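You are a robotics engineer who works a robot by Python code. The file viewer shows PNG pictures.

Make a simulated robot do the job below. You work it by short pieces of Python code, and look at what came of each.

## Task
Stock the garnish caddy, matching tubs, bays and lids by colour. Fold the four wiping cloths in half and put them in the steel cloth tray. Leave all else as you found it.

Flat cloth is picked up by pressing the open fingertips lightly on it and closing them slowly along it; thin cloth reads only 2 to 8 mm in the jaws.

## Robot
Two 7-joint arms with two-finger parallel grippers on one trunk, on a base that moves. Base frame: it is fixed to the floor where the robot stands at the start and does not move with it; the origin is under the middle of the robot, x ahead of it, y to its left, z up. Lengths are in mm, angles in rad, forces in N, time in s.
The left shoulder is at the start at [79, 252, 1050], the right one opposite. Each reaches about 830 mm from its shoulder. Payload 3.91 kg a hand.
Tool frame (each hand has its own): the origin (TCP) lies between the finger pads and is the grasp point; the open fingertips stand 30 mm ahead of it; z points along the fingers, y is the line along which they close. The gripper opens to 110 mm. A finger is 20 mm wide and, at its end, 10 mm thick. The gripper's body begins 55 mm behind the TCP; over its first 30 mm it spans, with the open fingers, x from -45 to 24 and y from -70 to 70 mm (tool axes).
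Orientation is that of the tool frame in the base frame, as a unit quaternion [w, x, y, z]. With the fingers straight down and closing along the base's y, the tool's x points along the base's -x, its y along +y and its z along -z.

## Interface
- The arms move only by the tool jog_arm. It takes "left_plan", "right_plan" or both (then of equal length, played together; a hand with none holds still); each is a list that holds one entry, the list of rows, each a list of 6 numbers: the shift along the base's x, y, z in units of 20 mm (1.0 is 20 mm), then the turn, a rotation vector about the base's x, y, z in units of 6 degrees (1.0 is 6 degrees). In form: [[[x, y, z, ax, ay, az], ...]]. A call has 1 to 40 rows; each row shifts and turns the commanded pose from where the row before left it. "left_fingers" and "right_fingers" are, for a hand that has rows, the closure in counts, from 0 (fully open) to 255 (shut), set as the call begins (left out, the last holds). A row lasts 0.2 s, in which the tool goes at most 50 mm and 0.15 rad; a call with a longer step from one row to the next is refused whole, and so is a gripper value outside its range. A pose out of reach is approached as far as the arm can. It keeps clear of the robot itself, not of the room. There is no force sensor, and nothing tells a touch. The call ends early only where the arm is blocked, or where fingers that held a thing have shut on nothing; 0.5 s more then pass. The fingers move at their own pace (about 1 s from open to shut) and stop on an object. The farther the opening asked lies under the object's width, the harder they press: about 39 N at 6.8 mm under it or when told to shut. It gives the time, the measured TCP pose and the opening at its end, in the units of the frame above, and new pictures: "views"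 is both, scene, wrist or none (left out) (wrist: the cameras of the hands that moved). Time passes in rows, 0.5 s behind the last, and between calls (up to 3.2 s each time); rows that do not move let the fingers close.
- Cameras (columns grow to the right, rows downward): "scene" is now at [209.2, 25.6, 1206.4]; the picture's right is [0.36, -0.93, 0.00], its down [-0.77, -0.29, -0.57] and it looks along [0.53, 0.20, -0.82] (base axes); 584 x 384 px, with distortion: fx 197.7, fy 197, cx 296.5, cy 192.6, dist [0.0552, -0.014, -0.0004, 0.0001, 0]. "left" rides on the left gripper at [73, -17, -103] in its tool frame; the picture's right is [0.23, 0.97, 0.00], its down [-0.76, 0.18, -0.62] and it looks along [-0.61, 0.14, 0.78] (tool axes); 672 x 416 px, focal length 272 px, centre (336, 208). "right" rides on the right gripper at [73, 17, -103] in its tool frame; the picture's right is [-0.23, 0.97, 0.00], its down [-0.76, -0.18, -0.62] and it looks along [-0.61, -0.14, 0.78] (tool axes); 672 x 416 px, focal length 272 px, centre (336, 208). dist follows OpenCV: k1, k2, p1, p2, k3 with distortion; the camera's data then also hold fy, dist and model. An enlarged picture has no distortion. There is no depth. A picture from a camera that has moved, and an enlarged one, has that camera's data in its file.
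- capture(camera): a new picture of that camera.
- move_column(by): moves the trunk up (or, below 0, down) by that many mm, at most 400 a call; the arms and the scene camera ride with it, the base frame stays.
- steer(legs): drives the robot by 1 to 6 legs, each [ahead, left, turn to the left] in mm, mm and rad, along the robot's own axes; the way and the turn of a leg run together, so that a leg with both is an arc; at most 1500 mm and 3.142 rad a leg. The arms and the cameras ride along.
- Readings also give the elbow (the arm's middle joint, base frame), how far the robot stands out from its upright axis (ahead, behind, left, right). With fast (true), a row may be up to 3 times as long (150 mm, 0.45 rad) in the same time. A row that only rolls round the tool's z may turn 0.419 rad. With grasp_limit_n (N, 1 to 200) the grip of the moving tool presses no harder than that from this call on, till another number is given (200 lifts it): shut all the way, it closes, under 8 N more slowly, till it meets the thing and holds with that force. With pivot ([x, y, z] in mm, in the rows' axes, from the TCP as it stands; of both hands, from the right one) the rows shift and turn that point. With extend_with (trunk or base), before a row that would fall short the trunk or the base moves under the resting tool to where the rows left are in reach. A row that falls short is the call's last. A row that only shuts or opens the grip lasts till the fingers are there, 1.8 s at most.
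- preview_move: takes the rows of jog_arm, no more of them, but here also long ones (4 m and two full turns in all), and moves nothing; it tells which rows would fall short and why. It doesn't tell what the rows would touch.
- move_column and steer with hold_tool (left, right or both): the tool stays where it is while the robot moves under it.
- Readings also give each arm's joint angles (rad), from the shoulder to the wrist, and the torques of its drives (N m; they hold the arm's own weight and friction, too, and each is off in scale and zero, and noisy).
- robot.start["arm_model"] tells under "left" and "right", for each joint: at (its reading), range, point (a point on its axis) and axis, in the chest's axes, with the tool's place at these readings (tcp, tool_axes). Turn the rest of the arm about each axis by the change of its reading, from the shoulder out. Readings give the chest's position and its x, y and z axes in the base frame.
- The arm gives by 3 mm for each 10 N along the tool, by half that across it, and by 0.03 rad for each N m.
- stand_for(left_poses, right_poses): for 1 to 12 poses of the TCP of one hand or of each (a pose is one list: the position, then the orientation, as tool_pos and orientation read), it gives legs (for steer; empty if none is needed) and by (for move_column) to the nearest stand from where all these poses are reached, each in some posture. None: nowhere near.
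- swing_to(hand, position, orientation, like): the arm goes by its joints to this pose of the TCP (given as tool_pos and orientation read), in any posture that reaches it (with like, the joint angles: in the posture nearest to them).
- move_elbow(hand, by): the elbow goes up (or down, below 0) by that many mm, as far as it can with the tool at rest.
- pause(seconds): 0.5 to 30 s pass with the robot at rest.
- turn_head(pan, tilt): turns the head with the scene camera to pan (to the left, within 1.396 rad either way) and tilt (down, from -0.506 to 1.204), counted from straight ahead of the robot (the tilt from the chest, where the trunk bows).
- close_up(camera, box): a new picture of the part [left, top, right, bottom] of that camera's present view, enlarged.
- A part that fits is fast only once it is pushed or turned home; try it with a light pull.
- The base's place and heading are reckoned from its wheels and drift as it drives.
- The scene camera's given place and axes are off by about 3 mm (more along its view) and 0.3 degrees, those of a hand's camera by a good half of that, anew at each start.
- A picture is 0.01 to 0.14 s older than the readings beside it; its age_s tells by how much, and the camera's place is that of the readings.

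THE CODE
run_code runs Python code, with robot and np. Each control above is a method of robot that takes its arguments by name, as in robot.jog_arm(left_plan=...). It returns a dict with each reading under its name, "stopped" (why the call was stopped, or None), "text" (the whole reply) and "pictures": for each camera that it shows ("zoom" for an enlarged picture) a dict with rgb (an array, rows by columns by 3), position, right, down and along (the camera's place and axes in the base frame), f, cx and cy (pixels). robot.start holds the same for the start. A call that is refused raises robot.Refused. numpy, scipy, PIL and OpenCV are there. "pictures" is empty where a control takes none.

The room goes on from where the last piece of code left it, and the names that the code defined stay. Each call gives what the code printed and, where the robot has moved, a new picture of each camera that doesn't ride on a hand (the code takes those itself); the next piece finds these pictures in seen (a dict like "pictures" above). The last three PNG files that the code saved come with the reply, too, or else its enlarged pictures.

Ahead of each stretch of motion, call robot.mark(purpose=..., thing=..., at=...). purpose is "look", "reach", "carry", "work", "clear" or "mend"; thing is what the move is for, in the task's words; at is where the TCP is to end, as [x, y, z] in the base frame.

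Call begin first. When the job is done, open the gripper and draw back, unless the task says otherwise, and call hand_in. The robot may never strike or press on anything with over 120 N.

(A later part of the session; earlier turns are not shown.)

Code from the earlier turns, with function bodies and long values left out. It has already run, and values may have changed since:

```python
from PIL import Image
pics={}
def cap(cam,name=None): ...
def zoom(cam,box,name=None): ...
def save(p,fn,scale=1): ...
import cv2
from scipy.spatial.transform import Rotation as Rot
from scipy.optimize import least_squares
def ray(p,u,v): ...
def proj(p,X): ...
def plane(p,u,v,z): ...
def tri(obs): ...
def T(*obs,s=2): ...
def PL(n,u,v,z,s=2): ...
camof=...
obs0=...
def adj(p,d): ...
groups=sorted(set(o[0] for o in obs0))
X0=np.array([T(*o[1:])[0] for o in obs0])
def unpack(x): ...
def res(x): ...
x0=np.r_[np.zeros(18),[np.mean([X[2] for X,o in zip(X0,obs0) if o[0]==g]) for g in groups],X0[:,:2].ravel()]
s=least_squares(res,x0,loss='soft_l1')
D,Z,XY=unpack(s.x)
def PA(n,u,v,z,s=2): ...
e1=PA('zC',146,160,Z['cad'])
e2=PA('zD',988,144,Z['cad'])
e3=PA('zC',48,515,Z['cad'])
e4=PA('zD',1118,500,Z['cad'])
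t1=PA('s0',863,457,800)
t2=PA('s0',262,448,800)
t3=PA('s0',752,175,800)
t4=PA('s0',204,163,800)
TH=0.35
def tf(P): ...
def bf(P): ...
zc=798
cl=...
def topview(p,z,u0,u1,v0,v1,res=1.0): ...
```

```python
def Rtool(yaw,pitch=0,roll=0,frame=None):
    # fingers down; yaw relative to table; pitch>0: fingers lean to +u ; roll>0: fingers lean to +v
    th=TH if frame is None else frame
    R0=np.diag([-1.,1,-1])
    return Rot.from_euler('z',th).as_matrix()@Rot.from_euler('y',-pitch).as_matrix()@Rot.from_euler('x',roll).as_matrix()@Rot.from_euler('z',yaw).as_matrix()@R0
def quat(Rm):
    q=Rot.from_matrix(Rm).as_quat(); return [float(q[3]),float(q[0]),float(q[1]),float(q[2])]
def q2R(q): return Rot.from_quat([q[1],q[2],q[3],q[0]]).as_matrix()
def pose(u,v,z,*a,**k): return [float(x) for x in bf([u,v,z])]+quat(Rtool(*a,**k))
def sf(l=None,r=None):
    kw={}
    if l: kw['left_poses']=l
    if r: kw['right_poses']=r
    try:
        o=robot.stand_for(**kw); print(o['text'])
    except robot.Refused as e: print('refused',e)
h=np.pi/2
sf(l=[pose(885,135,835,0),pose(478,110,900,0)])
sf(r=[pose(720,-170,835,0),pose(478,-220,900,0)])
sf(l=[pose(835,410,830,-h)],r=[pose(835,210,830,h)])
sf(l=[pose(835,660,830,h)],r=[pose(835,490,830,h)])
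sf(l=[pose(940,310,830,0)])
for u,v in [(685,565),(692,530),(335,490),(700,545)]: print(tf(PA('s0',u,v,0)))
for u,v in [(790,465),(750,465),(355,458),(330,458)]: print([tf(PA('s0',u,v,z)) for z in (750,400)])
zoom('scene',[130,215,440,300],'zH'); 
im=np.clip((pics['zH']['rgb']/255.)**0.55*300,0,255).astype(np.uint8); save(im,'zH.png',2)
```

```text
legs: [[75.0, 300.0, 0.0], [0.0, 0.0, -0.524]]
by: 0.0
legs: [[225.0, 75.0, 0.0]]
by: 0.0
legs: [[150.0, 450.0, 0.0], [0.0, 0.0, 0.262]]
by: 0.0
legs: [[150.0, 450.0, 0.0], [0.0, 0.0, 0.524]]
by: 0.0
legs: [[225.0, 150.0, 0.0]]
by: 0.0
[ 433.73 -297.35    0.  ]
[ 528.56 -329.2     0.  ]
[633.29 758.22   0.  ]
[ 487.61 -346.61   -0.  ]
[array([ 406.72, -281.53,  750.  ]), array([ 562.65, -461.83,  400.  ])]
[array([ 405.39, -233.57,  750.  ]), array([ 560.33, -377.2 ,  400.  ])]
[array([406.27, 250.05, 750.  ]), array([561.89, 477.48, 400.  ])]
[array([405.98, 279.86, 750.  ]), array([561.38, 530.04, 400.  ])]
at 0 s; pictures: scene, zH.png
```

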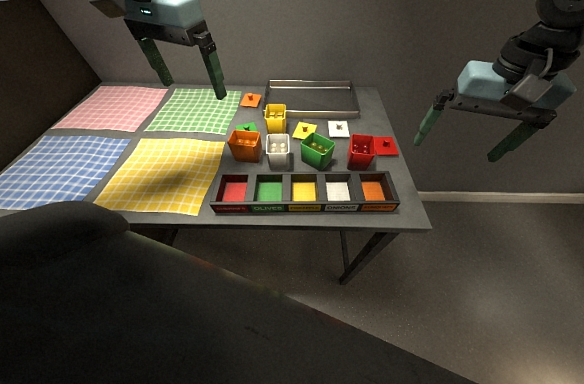

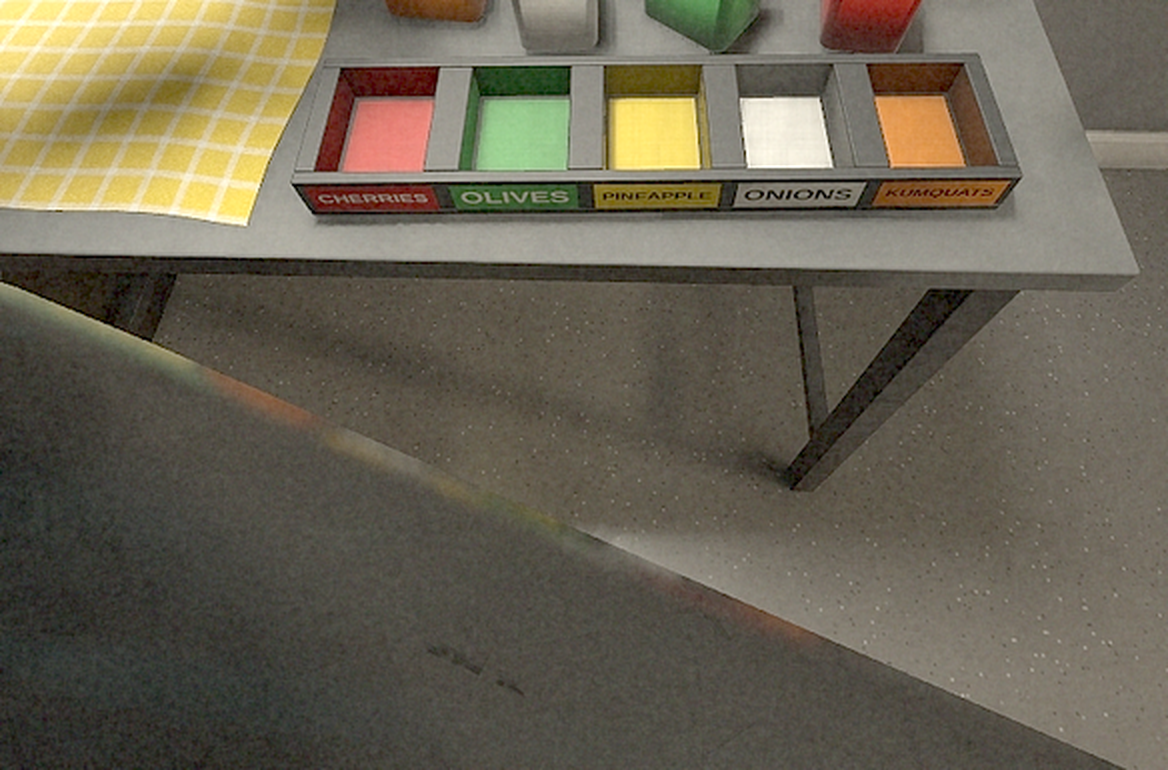

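```python
def sf(l=None,r=None):
    kw={}
    if l: kw['left_poses']=l
    if r: kw['right_poses']=r
    try:
        o=robot.stand_for(**kw)
        legs=o.get('legs'); 
        if legs: print(legs,'by',o.get('by'),'table',tf([legs[0][0],legs[0][1]]).round(),'hd',round(sum(x[2] for x in legs)-TH,2))
        else: print(o['text'])
    except robot.Refused as e: print('refused',e)
for u in (800,900,950,1000,1050,1100,1200,1400):
    print(u,end=' '); sf(l=[pose(u,310,830,0)],r=[pose(u,10,830,0)])
for u in (800,900,950,1000,1050,1100):
    print(u,end=' '); sf(l=[pose(u,-150,830,0)],r=[pose(u,-450,830,0)])
o=robot.preview_move(left_plan=[[[15,0,-9,0,0,0]]]); print(o['text'])
o=robot.preview_move(left_plan=[[[12,0,-9,0,0,0]]]); print(o['text'])
```

```text
800 [[225.0, 225.0, 0.0], [0.0, 0.0, 0.262]] by 0.0 table [289. 134.] hd -0.09
900 [[225.0, 300.0, 0.0], [0.0, 0.0, 0.262]] by 0.0 table [314. 205.] hd -0.09
950 [[300.0, 150.0, 0.0], [0.0, 0.0, 0.262]] by 0.0 table [333.  38.] hd -0.09
1000 legs: None
by: None
1050 legs: None
by: None
1100 legs: None
by: None
1200 legs: None
by: None
1400 legs: None
by: None
800 [[525.0, -450.0, 0.0], [0.0, 0.0, 0.524]] by 0.0 table [ 339. -603.] hd 0.17
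900 [[825.0, -300.0, 0.0], [0.0, 0.0, 0.262]] by 100.0 table [ 672. -565.] hd -0.09
950 [[825.0, -300.0, 0.0], [0.0, 0.0, 0.262]] by 100.0 table [ 672. -565.] hd -0.09
1000 [[825.0, -300.0, 0.0], [0.0, 0.0, 0.262]] by 0.0 table [ 672. -565.] hd -0.09
1050 [[825.0, -300.0, 0.0], [0.0, 0.0, 0.262]] by 0.0 table [ 672. -565.] hd -0.09
1100 [[825.0, -300.0, 0.0], [0.0, 0.0, 0.524]] by 0.0 table [ 672. -565.] hd 0.17
left hand would fall short: row 1 (row 1: the arm is stretched; short by 102.0 mm and 0.0 rad; no clear posture reaches the last pose from here; it does with the base 200.0 mm ahead and 0.0 to the left; with extend_with the robot looks for a place from which the rows are in reach)
left hand would fall short: row 1 (row 1: the arm is stretched; short by 33.0 mm and 0.0 rad; no clear posture reaches the last pose from here; it does with the base 100.0 mm ahead and 0.0 to the left; it does with the tool turned by [0.367, -0.367, 0.0] rad about the base axes; with extend_with the robot looks for a place from which the rows are in reach)
at 0 s; pictures: scene
```

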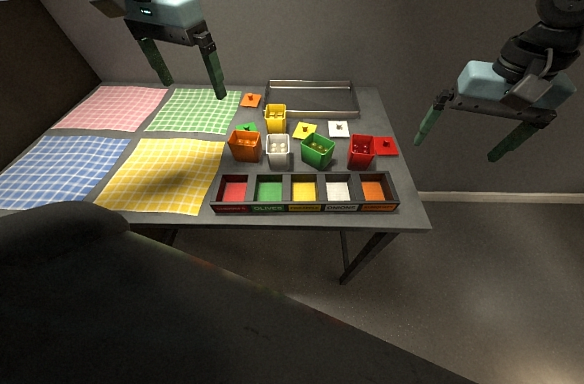

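```python
from scipy.ndimage import map_coordinates, gaussian_filter
def rrect(L,W,r,n=10,corners=True):
    pts=[];nr=[]
    a,b=L/2,W/2
    for sgn in(1,-1):
        for t in np.linspace(-1,1,n+2)[1:-1]:
            pts.append([sgn*a,t*(b-r)]);nr.append([sgn,0]); pts.append([t*(a-r),sgn*b]);nr.append([0,sgn])
    if r>1 and corners:
        for sx in(1,-1):
            for sy in(1,-1):
                pts.append([sx*(a-r+r*.707),sy*(b-r+r*.707)]);nr.append([sx*.707,sy*.707])
    return np.array(pts),np.array(nr,float)
def outline(L,W,r):
    o=[]
    for k,(sx,sy) in enumerate([(1,1),(-1,1),(-1,-1),(1,-1)]):
        for t in np.linspace(0,np.pi/2,6): o.append([sx*(L/2-r)+r*np.cos(t+k*np.pi/2),sy*(W/2-r)+r*np.sin(t+k*np.pi/2)])
    return np.array(o+o[:1])
def place(P,u,v,z,yaw):
    c,s_=np.cos(yaw),np.sin(yaw); P=np.atleast_2d(P)
    return bf(np.stack([u+c*P[:,0]-s_*P[:,1],v+s_*P[:,0]+c*P[:,1],np.full(len(P),z)+(P[:,2] if P.shape[1]>2 else 0)],-1))
def overlay(p,curves,fn,scale=2,gamma=1):
    im=p['rgb'] if gamma==1 else np.clip((p['rgb']/255.)**gamma*255,0,255).astype(np.uint8)
    im=np.array(Image.fromarray(im).resize((im.shape[1]*scale,im.shape[0]*scale),Image.LANCZOS))
    for C in curves:
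        C=np.atleast_2d(C)
        if ((C-np.array(p['position']))@np.array(p['along'])).min()<5: continue
        q=(proj(p,C)*scale-0.5)
        if np.abs(q).max()>1e4: continue
        if len(q)==1: cv2.circle(im,tuple((q[0]*16).astype(int).tolist()),48,(0,255,255),1,cv2.LINE_AA,4)
        else: cv2.polylines(im,[(q*16).astype(np.int32)],False,(0,255,255),1,cv2.LINE_AA,4)
    Image.fromarray(im).save(fn)
def rectfit(C):
    C=np.array(C)[:,:2]; c=C.mean(0); e1=(C[1]-C[0]+C[2]-C[3])/2; e2=(C[3]-C[0]+C[2]-C[1])/2
    l1,l2=np.linalg.norm(e1),np.linalg.norm(e2)
    if l2>l1: e1,e2,l1,l2=e2,e1,l2,l1
    a1=np.arctan2(e1[1],e1[0]); a2=np.arctan2(e2[1],e2[0])+np.pi/2
    a=np.angle(l1*np.exp(2j*a1)+l2*np.exp(2j*a2))/2
    return np.array([c[0],c[1],a,l1,l2])
zr=Z['rim']; zl=Z['lid']
tubpx={'orange':('zA',[(168,470),(441,494),(490,351),(231,331)]),'white':('zA',[(537,565),(770,560),(766,367),(550,371)]),'yellow':('zA',[(526,232),(726,232),(737,85),(550,84)]),
'green':('zB',[(73,386),(317,514),(443,385),(204,270)]),'red':('zB',[(597,489),(851,520),(829,314),(606,292)])}
lidpx={'orange':('zF',[(76,421),(201,428),(231,342),(116,335)]),'white':('zB',[(380,320),(582,321),(551,164),(363,162)]),'red':('zB',[(866,511),(1082,511),(1009,328),(812,327)]),
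'green':('zL',[(1272,598),(1143,660),(1029,515),(1171,437)]),'yellow':('zA',[(797,396),(985,432),(1036,286),(864,255)])}
tub={};lid={}
for k,(n,px) in tubpx.items(): tub[k]=rectfit([tf(PA(n,u,v,zr)) for u,v in px]); print('tub',k,tub[k])
for k,(n,px) in lidpx.items(): lid[k]=rectfit([tf(PA(n,u,v,zl)) for u,v in px]); print('lid',k,lid[k])
baypx={'red':('zC',[(112,487),(430,485),(478,184),(190,186)]),'green':('zC',[(533,484),(848,481),(860,181),(573,183)]),'white':('zD',[(316,478),(634,475),(568,175),(280,177)]),'orange':('zD',[(735,474),(1056,472),(949,172),(663,174)])}
bay={}
for k,(n,px) in baypx.items(): bay[k]=rectfit([tf(PA(n,u,v,Z['cad'])) for u,v in px]); print('bay',k,bay[k])
bay['yellow']=(bay['green']+bay['white'])/2
cur=[place(outline(t[3],t[4],6),t[0],t[1],zr,t[2]) for t in tub.values()]+[place(outline(t[3],t[4],.1),t[0],t[1],zl,t[2]) for t in lid.values()]+[place(outline(t[3],t[4],.1),t[0],t[1],Z['cad'],t[2]) for t in bay.values()]
overlay(adj(pics['z0'],D['S']),cur,'o1.png'); overlay(adj(pics['zL'],D['L']),cur,'o2.png'); overlay(adj(pics['zR'],D['R']),cur,'o3.png')
```

```text
tub orange [614.72  98.57   1.47  73.68  57.69]
tub white [595.49   9.8    0.05  75.02  59.  ]
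tub yellow [732.51  26.32   0.01  76.25  58.82]
tub green [599.09 -92.62   0.93  72.51  56.6 ]
tub red [ 596.11 -206.5    -0.15   73.96   57.74]
lid orange [888.1  130.75  -0.08  76.79  60.39]
lid white [ 732.96 -168.07    0.     76.23   59.96]
lid red [ 655.71 -295.19    0.01   76.52   58.85]
lid green [714.62 117.14   0.4   75.31  59.13]
lid yellow [720.55 -62.51  -0.26  75.39  60.32]
bay red [472.42 106.52   0.03  76.99  62.36]
bay green [474.8   23.95   0.03  77.01  62.08]
bay white [ 479.31 -141.      0.03   76.82   62.3 ]
bay orange [ 481.69 -223.58    0.03   76.82   62.49]
at 0 s; pictures: o1.png, o2.png, o3.png
```

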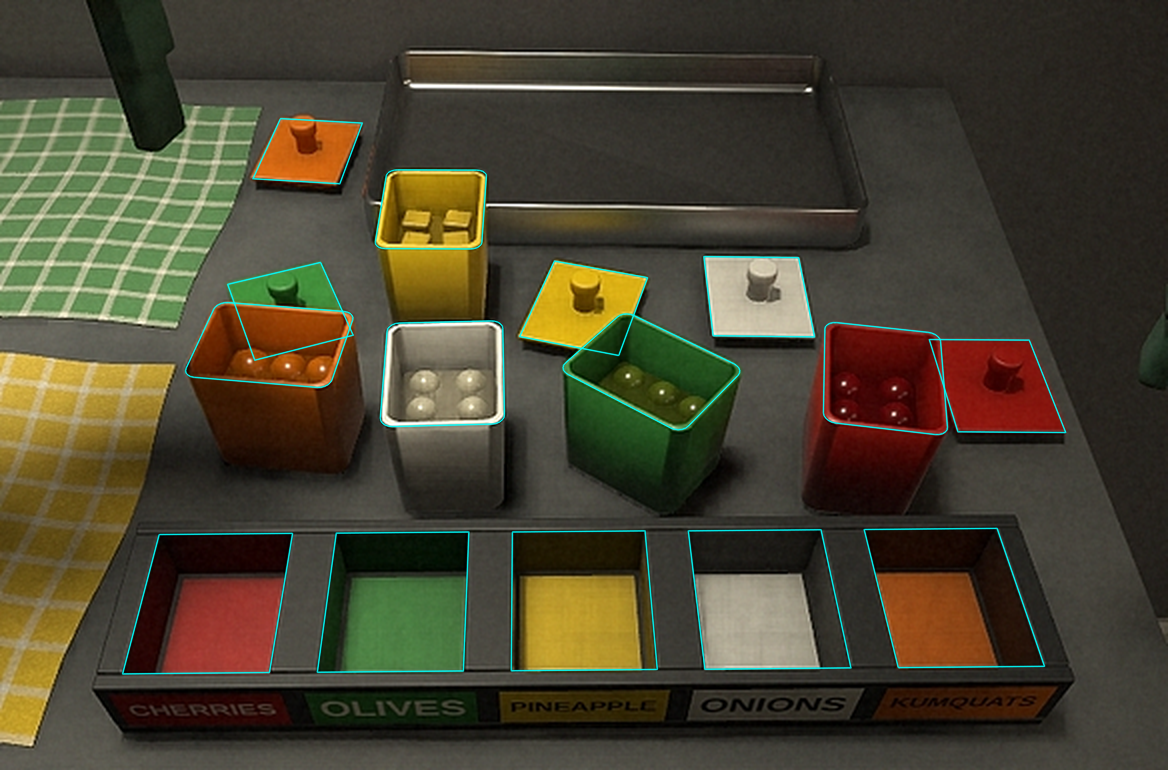

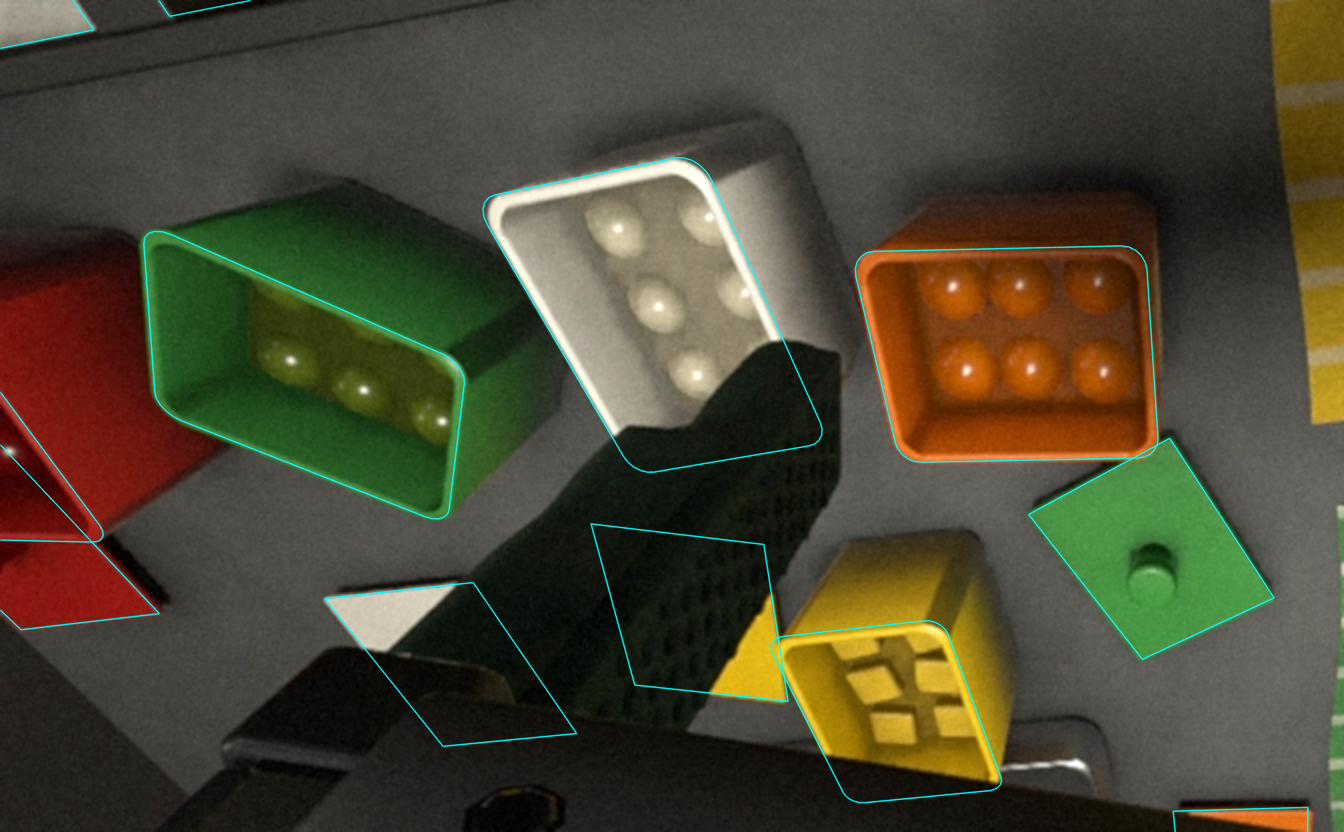

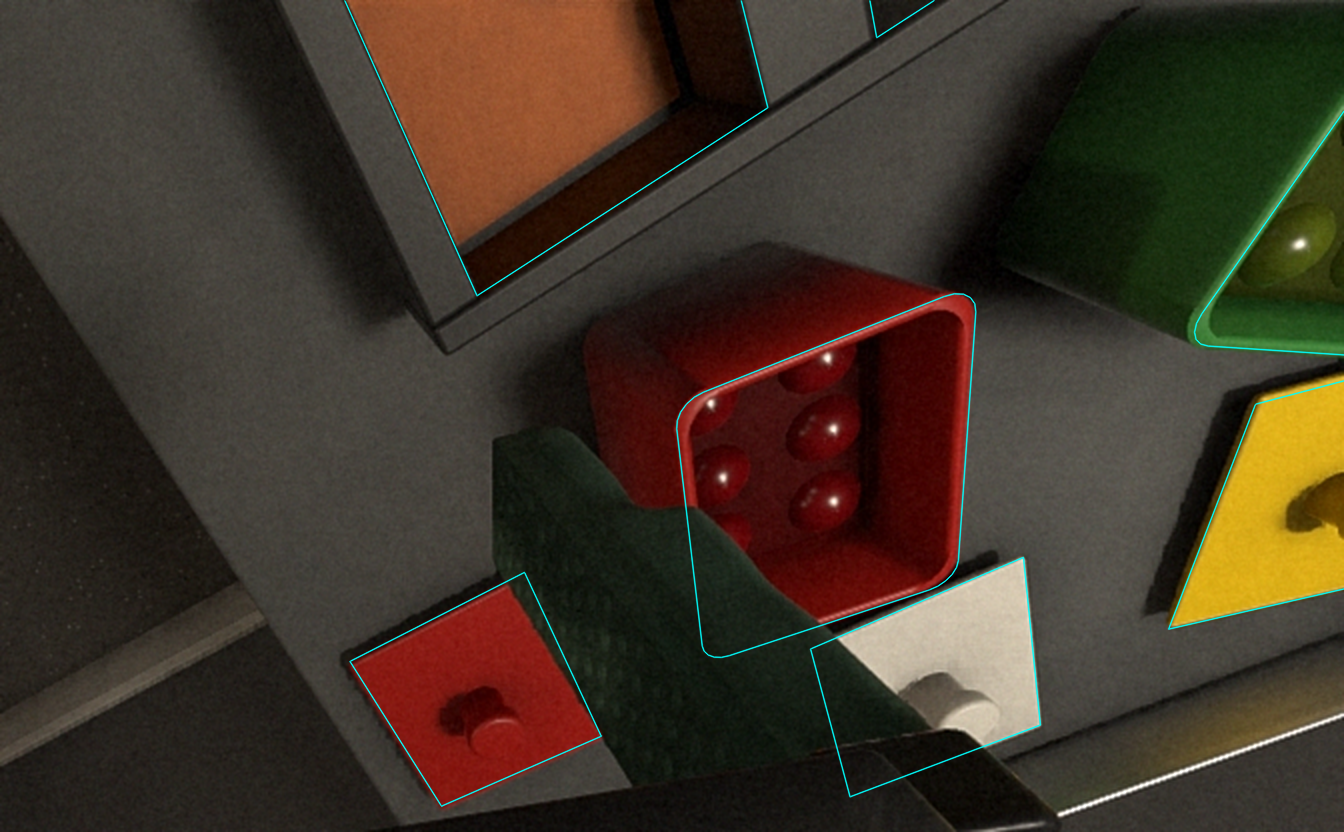

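```python
state=dict(robot.start)
def cur(hand): return np.array(state[hand+'_tool_pos'],float), q2R(state[hand+'_orientation'])
def rows_between(P0,R0,P1,R1,n=1):
    d=(np.array(P1)-P0)/20/n; w=Rot.from_matrix(R1@R0.T).as_rotvec()/np.radians(6)/n
    return [[float(x) for x in np.r_[d,w]] for _ in range(n)]
def toRobot(base,uvz,Rt):
    # base=(u,v,hd) in table frame; Rt in table frame -> pose in the present robot's frame
    Rb=Rot.from_euler('z',base[2]).as_matrix()
    x,y,hd=state['robot x, y, heading']; Rc=Rot.from_euler('z',hd).as_matrix()
    return Rc@Rb.T@(np.array(uvz,float)-[base[0],base[1],0])+[x,y,0], Rc@Rb.T@Rt
def pv(base,left=None,right=None):
    kw={}
    for hand,w in(('left',left),('right',right)):
        if not w: continue
        P,Rm=cur(hand); rows=[]
        for x in w:
            P1,R1=toRobot(base,x[:3],Rtool(*x[3:],frame=0)); rows+=rows_between(P,Rm,P1,R1); P,Rm=P1,R1
        kw[hand+'_plan']=[rows]
    try: return robot.preview_move(**kw)['text']
    except robot.Refused as e: return 'refused '+str(e)
for base in [(170,-30,0),(150,-40,-0.1),(130,-30,-0.15),(200,0,0)]:
    print('=====',base)
    for hand,pk,pl in [('left',(888,131,822,-.08),(482,-224,895,0.03)),('left',(596,-206,865,-.15),(472,106,875,0.03)),('right',(596,-206,865,-.15),(472,106,875,0.03)),('right',(615,98,865,1.47),(482,-224,875,0.03)),('right',(733,-168,822,0),(479,-141,895,0.03))]:
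        up=lambda x,z:(x[0],x[1],z,*x[3:])
        w=[up(pk,930),pk,up(pk,940),up(pl,950),pl]
        other=[(550,-450,1000,0)]*5 if hand=='left' else [(600,400,1000,0)]*5
        print(hand,pk,'->',pv(base,**{hand:w,('right' if hand=='left' else 'left'):other})[:330])
```

```text
===== (170, -30, 0)
left (888, 131, 822, -0.08) -> left hand would fall short: row 1, 2, 3, 4, 5 (row 1: the arm is stretched; short by 6.0 mm and 0.0 rad; no clear posture reaches the last pose from here; it does with the base -71.0 mm ahead and -71.0 to the left; it does with the tool turned by [-0.262, 0.0, 0.0] rad about the base axes; with extend_with the robot looks for a 
left (596, -206, 865, -0.15) -> left hand would fall short: row 1, 2, 3, 4, 5 (row 1: the arm would meet the robot's body; short by 25.0 mm and 0.0 rad; the last pose is in reach with the trunk moved by 50.0 mm; with extend_with the robot looks for a place from which the rows are in reach)
right (596, -206, 865, -0.15) -> every row is in reach
right (615, 98, 865, 1.47) -> right hand would fall short: row 5 (row 5: joint 4 at its end (1 is at the shoulder); short by 76.0 mm and 0.0 rad; the last pose is in reach with the trunk moved by 100.0 mm; with extend_with the robot looks for a place from which the rows are in reach)
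right (733, -168, 822, 0) -> every row is in reach
===== (150, -40, -0.1)
left (888, 131, 822, -0.08) -> left hand would fall short: row 4, 5 (row 4: the arm would meet the robot's body; short by 17.0 mm and 0.0 rad; another posture of the arm reaches the last pose; with extend_with the robot looks for a place from which the rows are in reach)
left (596, -206, 865, -0.15) -> left hand would fall short: row 5 (row 5: joint 4 at its end (1 is at the shoulder); short by 76.0 mm and 0.0 rad; the last pose is in reach with the trunk moved by 100.0 mm; with extend_with the robot looks for a place from which the rows are in reach)
right (596, -206, 865, -0.15) -> right hand would fall short: row 4, 5 (row 4: the arm would meet the robot's body; short by 43.0 mm and 0.017 rad; the last pose is in reach with the trunk moved by 100.0 mm; with extend_with the robot looks for a place from which the rows are in reach)
right (615, 98, 865, 1.47) -> right hand would fall short: row 1, 2, 3 (row 1: the arm would meet the robot's body; short by 38.0 mm and 0.175 rad; another posture of the arm reaches the last pose; with extend_with the robot looks for a place from which the rows are in reach)
right (733, -168, 822, 0) -> every row is in reach
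===== (130, -30, -0.15)
left (888, 131, 822, -0.08) -> left hand would fall short: row 1, 2, 3 (row 1: the arm is stretched; short by 8.0 mm and 0.0 rad; another posture of the arm reaches the last pose; with extend_with the robot looks for a place from which the rows are in reach)
left (596, -206, 865, -0.15) -> left hand would fall short: row 5 (row 5: joint 4 at its end (1 is at the shoulder); short by 50.0 mm and 0.0 rad; the last pose is in reach with the trunk moved by 50.0 mm; with extend_with the robot looks for a place from which the rows are in reach)
right (596, -206, 865, -0.15) -> right hand would fall short: row 4, 5 (row 4: the arm would meet the robot's body; short by 48.0 mm and 0.017 rad; the last pose is in reach with the trunk moved by 100.0 mm; with extend_with the robot looks for a place from which the rows are in reach)
right (615, 98, 865, 1.47) -> right hand would fall short: row 1, 2, 3, 4 (row 1: the arm would meet the robot's body; short by 59.0 mm and 0.262 rad; another posture of the arm reaches the last pose; with extend_with the robot looks for a place from which the rows are in reach)
right (733, -168, 822, 0) -> every row is in reach
===== (200, 0, 0)
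left (888, 131, 822, -0.08) -> left hand would fall short: row 4, 5 (row 4: the arm would meet the robot's body; short by 110.0 mm and 0.017 rad; no clear posture reaches the last pose from here; it does with the base -71.0 mm ahead and -71.0 to the left; it does with the tool turned by [-0.524, -0.017, 0.0] rad about the base axes; with extend_with the robot
left (596, -206, 865, -0.15) -> left hand would fall short: row 1, 2, 3, 4, 5 (row 1: the arm would meet the robot's body; short by 72.0 mm and 0.017 rad; the last pose is in reach with the trunk moved by 100.0 mm; with extend_with the robot looks for a place from which the rows are in reach)
right (596, -206, 865, -0.15) -> right hand would fall short: row 4, 5 (row 4: the arm would meet the robot's body; short by 76.0 mm and 0.035 rad; another posture of the arm reaches the last pose; with extend_with the robot looks for a place from which the rows are in reach)
right (615, 98, 865, 1.47) -> right hand would fall short: row 4, 5 (row 4: joint 4 at its end (1 is at the shoulder); short by 59.0 mm and 0.244 rad; the last pose is in reach with the trunk moved by 150.0 mm; with extend_with the robot looks for a place from which the rows are in reach)
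right (733, -168, 822, 0) -> right hand would fall short: row 4, 5 (row 4: the arm would meet the robot's body; short by 24.0 mm and 0.0 rad; the last pose is in reach with the trunk moved by 150.0 mm; with extend_with the robot looks for a place from which the rows are in reach)
at 0 s; pictures: scene
```

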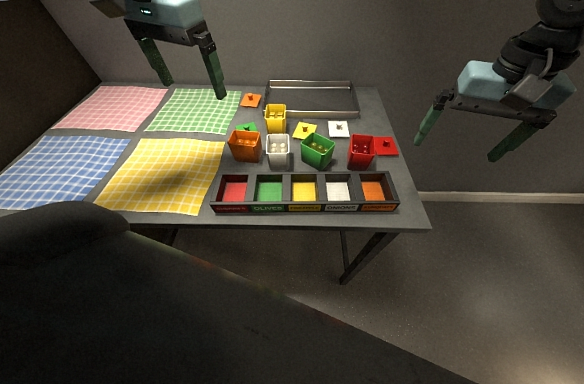

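```python
import datetime, re
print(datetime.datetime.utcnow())
def up(x,z): return (x[0],x[1],z,*x[3:])
def short(t):
    if 'every row' in t: return 'ok'
    m=re.search(r'(\w+) hand would fall short: (row [\d, ]+) \((row \d+: [^;]*; short by [^;]*)',t); return ' '.join(m.groups()) if m else t[:200]
for base in [(40,-110,-0.3),(30,-120,-0.35),(60,-110,-0.2),(20,-100,-0.45)]:
    print('=====',base)
    Rb=Rot.from_euler('z',base[2]).as_matrix(); rest=Rb@np.array([480,-350,1020.])+[base[0],base[1],0]
    other=[(*rest,base[2])]*5
    for kind,dct,z1,z2 in(('tub',tub,866,875),('lid',lid,838,905)):
        for k in dct:
            t=dct[k]; b=bay[k]; lean=0.4 if (kind,k)==('lid','orange') else 0
            pk=(t[0]+30*np.sin(lean)*-1,t[1],z1,t[2],lean); pl=(b[0]-30*np.sin(lean),b[1],z2,b[2],lean)
            w=[up(pk,z1+60),pk,up(pk,z1+80),up(pl,z2+60),pl]
            print(kind,k,short(pv(base,left=w,right=other)))
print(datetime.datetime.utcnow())
```

```text
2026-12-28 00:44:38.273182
===== (40, -110, -0.3)
tub orange ok
tub white ok
tub yellow ok
tub green ok
tub red ok
lid orange ok
lid white ok
lid red ok
lid green ok
lid yellow ok
===== (30, -120, -0.35)
tub orange ok
tub white ok
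tub yellow ok
tub green ok
tub red ok
lid orange ok
lid white ok
lid red ok
lid green ok
lid yellow ok
===== (60, -110, -0.2)
tub orange ok
tub white ok
tub yellow ok
tub green ok
tub red ok
lid orange ok
lid white ok
lid red ok
lid green ok
lid yellow ok
===== (20, -100, -0.45)
tub orange ok
tub white ok
tub yellow ok
tub green ok
tub red ok
lid orange ok
lid white ok
lid red ok
lid green ok
lid yellow ok
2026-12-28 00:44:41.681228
at 0 s; pictures: scene
```

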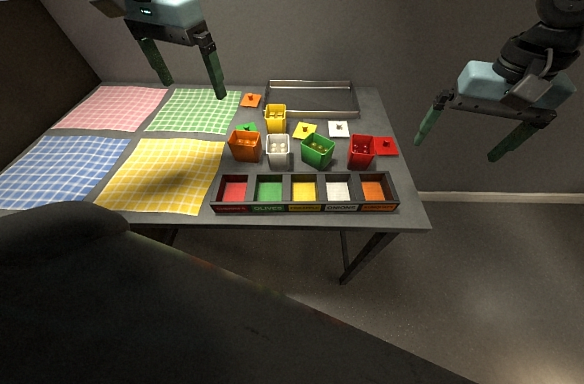

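```python
zoom('scene',[120,20,240,110],'f1'); zoom('scene',[400,75,570,175],'f2'); zoom('left',[90,100,580,290],'f3')
def toolpts(hand,P,st=None):
    st=st or state
    return np.array(st[hand+'_tool_pos'])+np.array(P,float)@q2R(st[hand+'_orientation']).T
def fingers(hand,gap,st=None):
    c=[]
    for sg in(1,-1):
        y0,y1=sg*gap/2,sg*(gap/2+10)
        c.append(toolpts(hand,[[10,y0,30],[10,y1,30],[-10,y1,30],[-10,y0,30],[10,y0,30]],st))
        c.append(toolpts(hand,[[10,y0,30],[10,y0,0],[-10,y0,0],[-10,y0,30]],st))
    return c
overlay(pics['f1'],fingers('left',110),'o1.png',gamma=.55);overlay(pics['f2'],fingers('right',110),'o2.png',gamma=.55);overlay(pics['f3'],fingers('left',110),'o3.png',gamma=.5)
```

```text
at 0 s; pictures: o1.png, o2.png, o3.png
```

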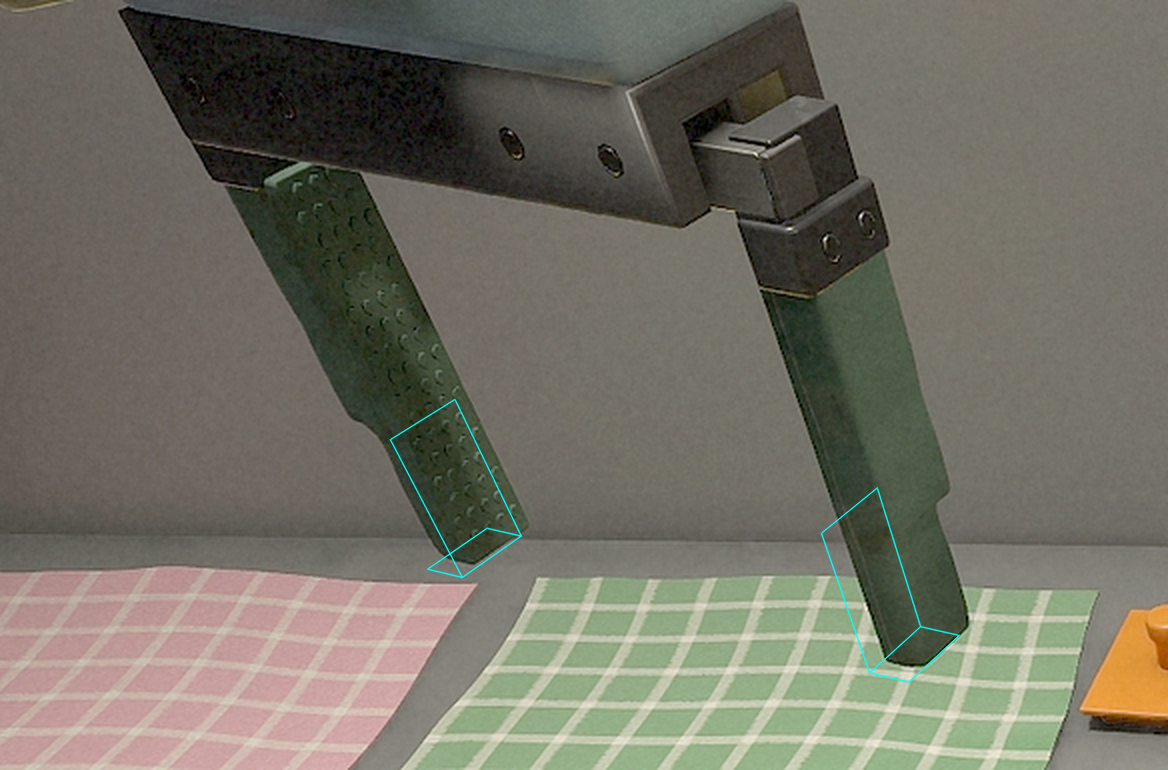

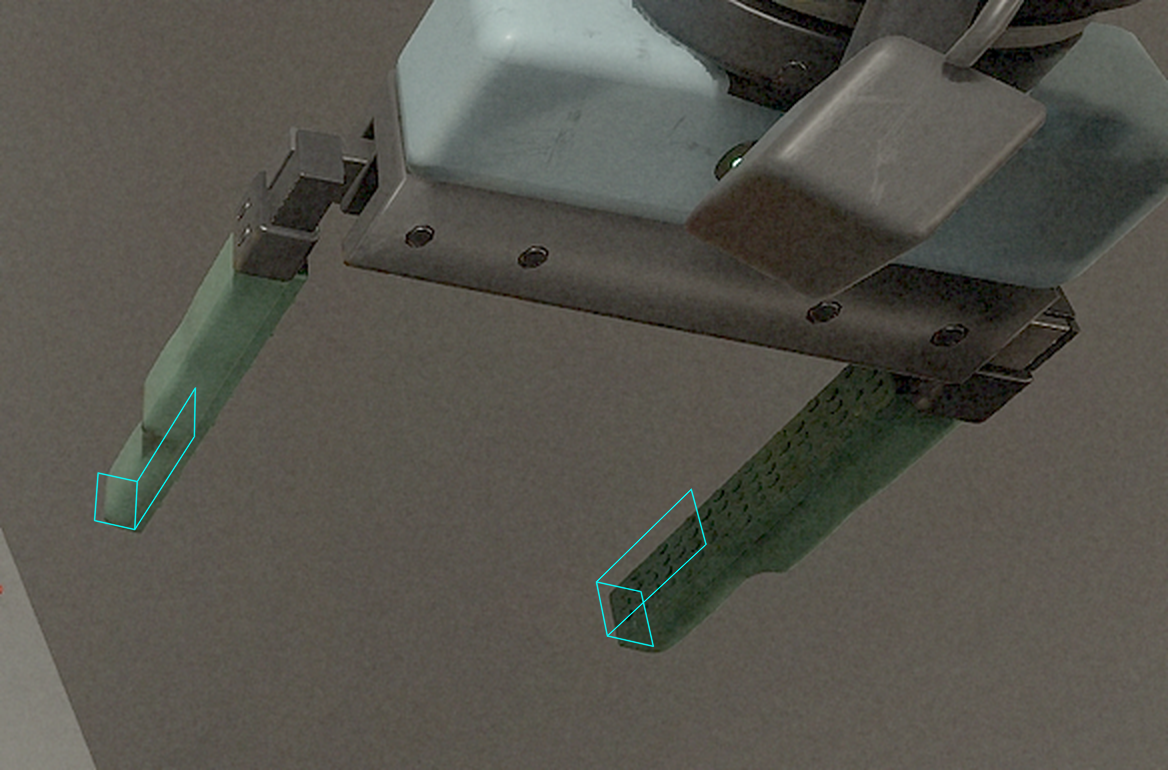

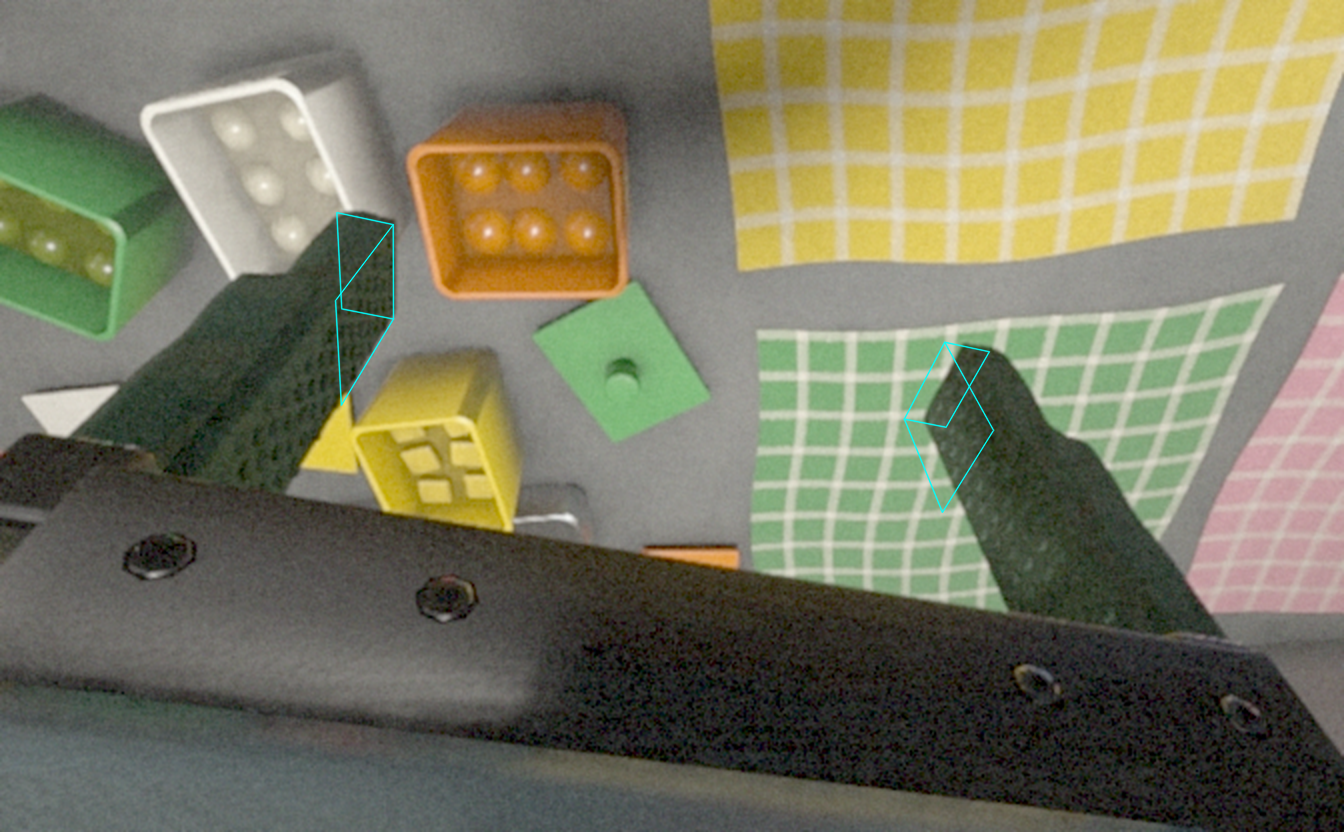

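```python
def upd(r):
    for k,v in r.items():
        if k not in('pictures',): state[k]=v
    if r.get('stopped'): print('STOPPED:',r['stopped'])
    return r
def tyaw(Rm):
    M=Rot.from_euler('z',-TH).as_matrix()@Rm@np.diag([-1.,1,-1]); return Rot.from_matrix(M).as_rotvec()
def show(hands=('left',)):
    for hd in hands:
        P,Rm=cur(hd); print(hd,'t=%.1f'%state['clock'],'uvz',tf(P).round(1),'rotvec',tyaw(Rm).round(3).tolist(),'gap',state[hd+'_finger_gap'],'elbow',tf(state[hd+'_elbow']).round(),'j',np.round(state[hd+'_joint angles'],2))
def dense(wps,rad=35):
    # wps: list of (P,R); returns function samples with rounded corners
    Ps=np.array([w[0] for w in wps],float); n=len(wps)
    L=np.linalg.norm(np.diff(Ps,axis=0),axis=1)
    A=np.array([Rot.from_matrix(wps[i+1][1]@wps[i][1].T).magnitude() for i in range(n-1)])
    C=np.maximum(np.maximum(L,A*300),1e-3); S=np.r_[0,np.cumsum(C)]
    from scipy.spatial.transform import Slerp
    sl=Slerp(S,Rot.from_matrix([w[1] for w in wps]))
    ss=np.linspace(0,S[-1],max(int(S[-1]*2),20)); ss[-1]=S[-1]
    lin=lambda s:np.stack([np.interp(s,S,Ps[:,k]) for k in range(3)],-1)
    P=lin(ss)
    for i in range(1,n-1):
        r=min(rad,C[i-1]/2,C[i]/2); m=np.abs(ss-S[i])<r
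        if m.any():
            t=((ss[m]-S[i]+r)/(2*r))[:,None]; P[m]=(1-t)**2*lin(S[i]-r)+2*t*(1-t)*Ps[i]+t*t*lin(S[i]+r)
    return ss,P,sl,S
def mkrows(wps,step=38,n=None,rad=35):
    ss,P,sl,S=dense(wps,rad)
    if n is None: n=max(2,int(np.ceil(ss[-1]/step+1.5)))
    w=np.ones(n)
    if n>=5: w[0]=w[-1]=.4; w[1]=w[-2]=.85
    elif n>=3: w[0]=w[-1]=.6
    s=np.clip(np.r_[0,np.cumsum(w)]/w.sum()*ss[-1],0,S[-1])
    Q=np.stack([np.interp(s,ss,P[:,k]) for k in range(3)],-1); Rs=sl(s).as_matrix(); rows=[]
    for i in range(n): rows+=rows_between(Q[i],Rs[i],Q[i+1],Rs[i+1])
    return rows
def W(u,v,z,yaw=0,pitch=0,roll=0): return (bf([u,v,z]),Rtool(yaw,pitch,roll))
def counts(gap): return int(round(np.clip(255*(1-gap/110.),0,255)))
def move(left=None,right=None,lg=None,rg=None,step=38,rad=35,dry=False,pad=0,**kw):
    plans={}
    for hd,w in(('left',left),('right',right)):
        if w: plans[hd]=[cur(hd)]+list(w)
    n=max(len(mkrows(w,step,rad=rad)) for w in plans.values())
    args={hd+'_plan':[mkrows(w,n=n,rad=rad)+[[0.]*6]*pad] for hd,w in plans.items()}
    t=robot.preview_move(**args)['text']
    if dry or 'every row' not in t: print('PREVIEW',n,t); return None
    if lg is not None: args['left_fingers']=counts(lg)
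    if rg is not None: args['right_fingers']=counts(rg)
    r=upd(robot.jog_arm(**args,**kw)); show(plans.keys()); return r
def grip(lg=None,rg=None,n=1,**kw):
    args={}
    if lg is not None: args.update(left_plan=[[[0.]*6]*n],left_fingers=counts(lg))
    if rg is not None: args.update(right_plan=[[[0.]*6]*n],right_fingers=counts(rg))
    r=upd(robot.jog_arm(**args,**kw)); show([h_ for h_,g in(('left',lg),('right',rg)) if g is not None]); return r
def mark(purpose,thing,uvz): robot.mark(purpose=purpose,thing=thing,at=[float(x) for x in bf(uvz[:3])])
mark('reach','orange tub',[615,98,866])
r=upd(robot.steer(legs=[[75.,-97.,0.]])); print(r['text'])
show(('left','right'))
cap('left','L1'); cap('right','R1'); pics['s1']=r['pictures']['scene']; save(pics['L1'],'L1.png',2)
```

```text
clock: 1.9
left_tool_pos: [575.3, 254.6, 1024.7]
left_orientation: [-0.002, -0.001, 1.0, 0.002]
left_finger_gap: 110.2
left_joint angles: [2.7, 1.023, -1.817, 1.719, 1.887, -1.761, 0.695]
left_joint torques: [14.86, -3.81, 7.66, -2.9, 0.0, 0.18, -0.14]
left_elbow: [326.2, 424.2, 1148.0]
right_tool_pos: [647.8, -236.9, 973.9]
right_orientation: [0.002, -0.003, 1.0, -0.003]
right_finger_gap: 110.2
right_joint angles: [2.361, 0.475, -1.552, 1.454, 1.742, -1.712, 0.99]
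right_joint torques: [19.21, -0.8, 7.91, -1.21, 0.05, 0.11, -0.03]
right_elbow: [457.0, -474.0, 1117.0]
trunk travel left (down, up): [-312.0, 202.0]
robot x, y, heading: [74.2, -96.6, 0.0]
stands out: [620.0, 310.0, 590.0, 450.0]
chest position: [137.3, -97.1, 1060.8]
chest axes: [[0.8389, 0.0005, -0.5443], [-0.0004, 1.0, 0.0002], [0.5443, 0.0001, 0.8389]]
head pan, tilt: [0.365, 0.963]
left t=1.9 uvz [ 627.7   41.9 1024.7] rotvec [0.005, 0.003, -0.348] gap 110.2 elbow [ 452.  287. 1148.] j [ 2.7   1.02 -1.82  1.72  1.89 -1.76  0.7 ]
right t=1.9 uvz [ 527.3 -444.7  973.9] rotvec [-0.007, -0.003, -0.344] gap 110.2 elbow [ 267. -602. 1117.] j [ 2.36  0.48 -1.55  1.45  1.74 -1.71  0.99]
at 2 s; pictures: scene, L1.png
```

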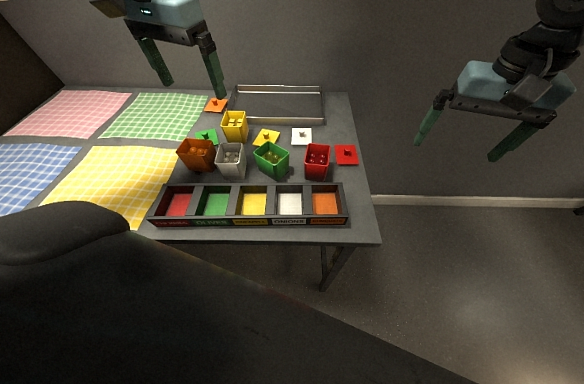

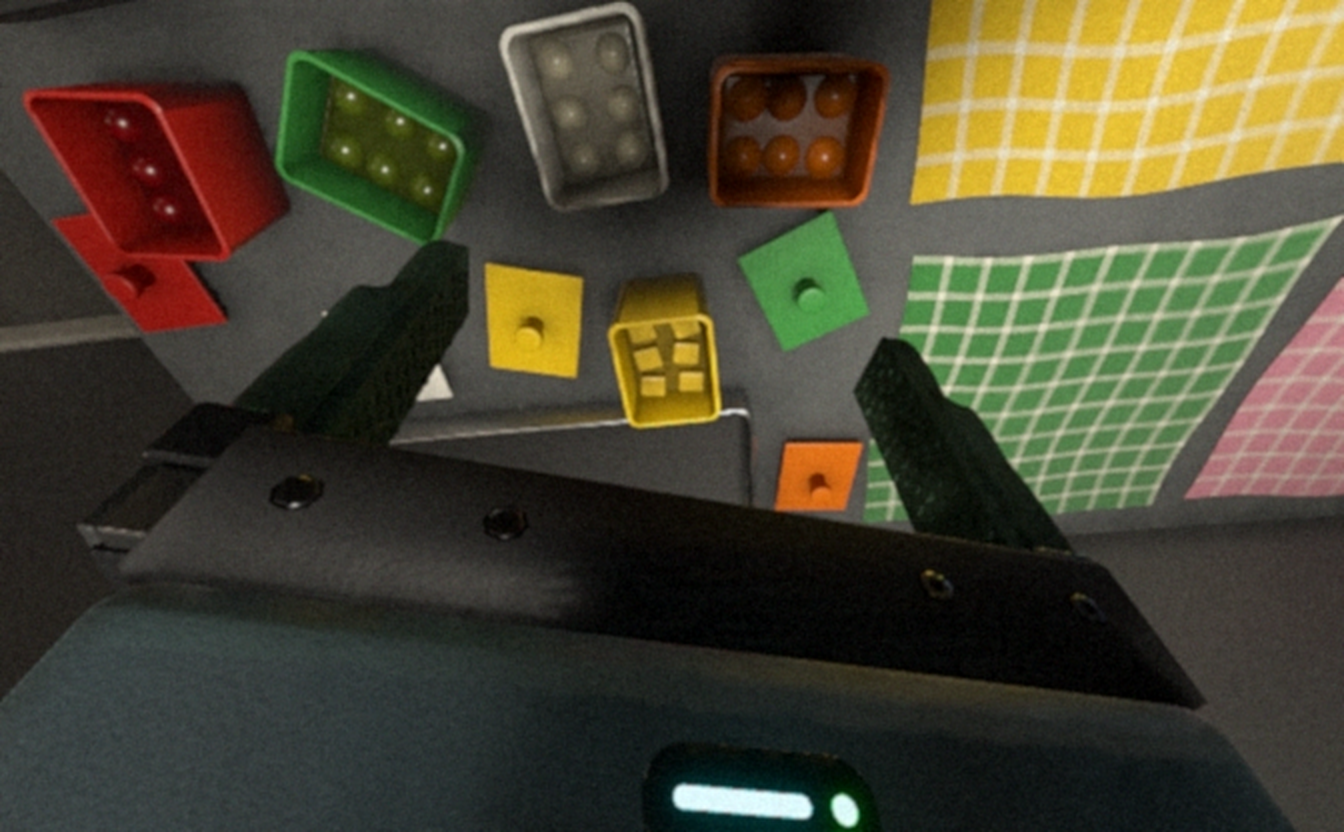

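```python
CAMT={'left':np.array([73,-17,-103.]),'right':np.array([73,17,-103.])}
shots=[]   # dicts: name,p,cam,station,toolP,toolR,gap
def shot(cam,box=None,name=None,station=None):
    p=zoom(cam,box) if box is not None else cap(cam)
    s={'p':p,'cam':cam,'st':station,'name':name,'held':None,'meas':None}
    if cam!='scene':
        s['P'],s['R']=cur(cam); s['gap']=state[cam+'_finger_gap']
    if name: pics[name]=p
    return s
CH={'red':[1,-.3,-.3],'orange':[1,0,-.6],'green':[-.3,1,-.2],'yellow':[.6,.6,-.7],'white':[.4,.4,.4]}
def boxmask_occl(cam_pos,X,boxes):
    # boxes: (origin,R,lo,hi); True if segment cam->X hits a box
    occ=np.zeros(len(X),bool)
    for o,Rm,lo,hi in boxes:
        a=(cam_pos-o)@Rm; b=(X-o)@Rm; d=b-a; d[np.abs(d)<1e-9]=1e-9
        t1=(np.array(lo)-a)/d; t2=(np.array(hi)-a)/d
        tn=np.minimum(t1,t2).max(1); tx=np.maximum(t1,t2).min(1); occ|=(tn<tx)&(tx>0)&(tn<1)
    return occ
def gripboxes(P,Rm,gap):
    g=gap/2
    return [(P,Rm,[-13,g-1.5,5],[13,g+14,33]),(P,Rm,[-13,-g-14,5],[13,-g+1.5,33]),(P,Rm,[-14,g-1.5,-60],[14,g+20,12]),(P,Rm,[-14,-g-20,-60],[14,-g+1.5,12]),(P,Rm,[-45,-75,-100],[25,75,-52])]
def edges(p,X,Xn,ch,w):
    # X points, Xn points 1mm outward+tangent info
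    X,Tn,Nn=X,Xn[0],Xn[1]
    q=proj(p,X); t=proj(p,X+Tn)-q; o=proj(p,X+Nn)-q
    n=np.stack([t[:,1],-t[:,0]],-1); n/=np.linalg.norm(n,axis=1)[:,None]; n*=np.sign((n*o).sum(1))[:,None]
    ppm=np.abs((n*o).sum(1)); tt=t/np.linalg.norm(t,axis=1)[:,None]
    if '_g' not in p: p['_g']=gaussian_filter(p['rgb'].astype(np.float32),(.8,.8,0))
    H,Wd=p['rgb'].shape[:2]; out=[]
    for i in range(len(X)):
        ww=max(2.5,w*ppm[i]); s=np.arange(-ww,ww+.01,.25)
        pts=q[i]+s[:,None,None]*n[i]+np.arange(-2,2.1,1)[None,:,None]*tt[i]-0.5
        if pts.min()<1 or pts[...,0].max()>Wd-2 or pts[...,1].max()>H-2: continue
        c=np.stack([map_coordinates(p['_g'][...,k],[pts[...,1],pts[...,0]],order=1).mean(1) for k in range(3)],-1)
        g=np.gradient(c,.25,axis=0); e=np.linalg.norm(g,axis=1) if ch is None else -(g@np.array(ch))
        e=gaussian_filter(e,2); j=int(np.argmax(e*(1-.3*(s/ww)**2)))
        if j<=1 or j>=len(s)-2 or e[j]<1.5: continue
        lo,hi=max(0,j-4),min(len(s),j+5); ew=np.clip(e[lo:hi]-.6*e[j],0,None); sj=(s[lo:hi]*ew).sum()/ew.sum()
        out.append((i,*(q[i]+sj*n[i]),*n[i],e[j]))
    return np.array(out).reshape(-1,6)
# model
M={'tubL':72.,'tubW':56.,'rimz':863.,'lidL':75.,'lidW':59.,'lidz':805.,'bayL':77.,'bayW':62.,'cadz':837.,'pitch':82.5,'cad_u':477.,'cad_v':-58.5,'cad_a':0.028}
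for k in tub:
    for i,c_ in enumerate('uva'): M['tub_%s_%s'%(k,c_)]=tub[k][i]; M['lid_%s_%s'%(k,c_)]=lid[k][i]
BI={'red':2,'green':1,'yellow':0,'white':-1,'orange':-2}
def opose(M,kind,k):
    if kind=='bay':
        d=BI[k]*M['pitch']; a=M['cad_a']; return M['cad_u']-d*np.sin(a),M['cad_v']+d*np.cos(a),M['cadz'],a
    b='%s_%s_'%(kind,k); return M[b+'u'],M[b+'v'],M.get(b+'z',M['rimz' if kind=='tub' else 'lidz']),M[b+'a']
RAD={'tub':7,'lid':.5,'bay':.5}
def opts(M,kind,k):
    P,N=rrect(M[kind+'L'],M[kind+'W'],RAD[kind] if kind=='tub' else 2,n=9,corners=False); u,v,z,a=opose(M,kind,k)
    X=place(P,u,v,z,a); Nn=place(N,0,0,0,a); return X,np.stack([-Nn[:,1],Nn[:,0],0*Nn[:,0]],-1),Nn
def ocurve(M,kind,k):
    u,v,z,a=opose(M,kind,k); return place(outline(M[kind+'L'],M[kind+'W'],RAD[kind]),u,v,z,a)
for c_ in('left','right','scene'):
    for i in range(6): M['%s%d'%(c_,i)]=0.
def cadj(s,M):
    p=s['p']; q={k:v for k,v in p.items()}; d=np.array([M['%s%d'%(s['cam'],i)] for i in range(6)])
    Rt=s['R'] if s['cam']!='scene' else np.stack([p['right'],p['down'],p['along']],1)
    pos=np.array(p['position'])+Rt@d[:3]; Rm=Rot.from_rotvec(Rt@np.radians(d[3:])).as_matrix()
    for key,piv in((s.get('st'),s.get('P')),(s.get('stand'),np.zeros(3))):
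        if key is not None and key+'0' in M:
            e=np.array([M[key+str(i)] for i in range(6)]); Re=Rot.from_rotvec(np.radians(e[3:])).as_matrix(); piv=pos if piv is None else piv
            pos=piv+Re@(pos-piv)+e[:3]; Rm=Re@Rm
    q['position']=pos
    for k in('right','down','along'): q[k]=Rm@np.array(p[k])
    return q
def tubbox(M,k,m=1.5):
    u,v,z,a=opose(M,'tub',k); return (bf([u,v,z]),Rot.from_euler('z',a+TH).as_matrix(),[-M['tubL']/2-m,-M['tubW']/2-m,-65],[M['tubL']/2+m,M['tubW']/2+m,m])
def measure(s,M,objs,w=2.0,skip=()):
    q=cadj(s,M); s['meas']={}
    if '_g' not in s['p']: s['p']['_g']=gaussian_filter(s['p']['rgb'].astype(np.float32),(.8,.8,0))
    q['_g']=s['p']['_g']
    for kind,k in objs:
        X,Tn,Nn=opts(M,kind,k)
        if ((X-q['position'])@q['along']).min()<20: continue
        boxes=[tubbox(M,j) for j in BI if (kind,k)!=('tub',j) and j not in skip]+(gripboxes(s['P'],s['R'],s['gap']) if s['cam']!='scene' else [])+s.get('boxes',[])
        if kind=='lid': u,v,z,a=opose(M,kind,k); boxes.append((bf([u,v,z]),np.eye(3),[-11,-11,0],[11,11,22]))
        e=edges(q,X,(Tn,Nn),None if kind=='bay' else CH[k],w)
        if len(e):
            e=e[~boxmask_occl(q['position'],X[e[:,0].astype(int)],boxes)]
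            if len(e)>=5: s['meas'][(kind,k)]=e
FING=[([10,-55,30],(394,226)),([-10,-55,30],(392,316)),([10,55,30],(958,346)),([-10,55,30],(924,422))]
def solve(ss,M,free,prior,verbose=True):
    x0=np.array([M[k] for k in free])
    def res(x,detail=False):
        m=dict(M); m.update(zip(free,x)); r=[]; cache={}; det=[]
        for s in ss:
            q=cadj(s,m)
            for o,e in s['meas'].items():
                if o not in cache: cache[o]=opts(m,*o)[0]
                X=cache[o][e[:,0].astype(int)]; d=((proj(q,X)-e[:,1:3])*e[:,3:5]).sum(1)
                mm=np.linalg.norm(X-q['position'],axis=1)/q['f']; sig=np.sqrt(.35**2+(.4*mm)**2)*s.get('sig',1)
                r.append(d*mm/sig); det.append((s['name'],o,len(d),round(float(np.median(np.abs(d*mm))),2)))
        if detail: return det
        r=np.concatenate(r); r=np.sign(r)*np.sqrt(2*np.log1p(r*r/2))*.6
        return np.r_[r,[(m[k]-mu)/sd for k,(mu,sd) in prior.items() if k in free]]
    o=least_squares(res,x0,x_scale=[0.02 if k.endswith('_a') else 1 for k in free],max_nfev=25); M.update(zip(free,o.x))
    return res(o.x,True)
ALL=[(kd,k) for kd in('tub','lid','bay') for k in BI]
def ov(s,M,objs,fn,gamma=.7,extra=()):
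    cs=[ocurve(M,*o) for o in objs]+list(extra); overlay(cadj(s,M),cs,fn,gamma=gamma)
S1=[shot('left',[0,0,260,180],'a1','k1'),shot('left',[230,0,460,270],'a2','k1'),shot('scene',[165,85,370,200],'a3','ks1'),shot('scene',[140,170,355,235],'a4','ks1')]
def old(n,cam,st):
    s={'p':pics[n],'cam':cam,'st':st,'name':n,'stand':'b0'}
    if cam!='scene': s['P']=np.array(robot.start[cam+'_tool_pos']); s['R']=q2R(robot.start[cam+'_orientation']); s['gap']=110
    return s
S0=[old(n,'scene','ks0') for n in('zA','zB','zC','zD','zF')]+[old('zL','left','k0'),old('zR','right','kr0')]
ov(S1[0],M,ALL,'o1.png');ov(S1[1],M,ALL,'o2.png');ov(S1[2],M,ALL,'o3.png')
```

```text
at 2 s; pictures: o1.png, o2.png, o3.png
```

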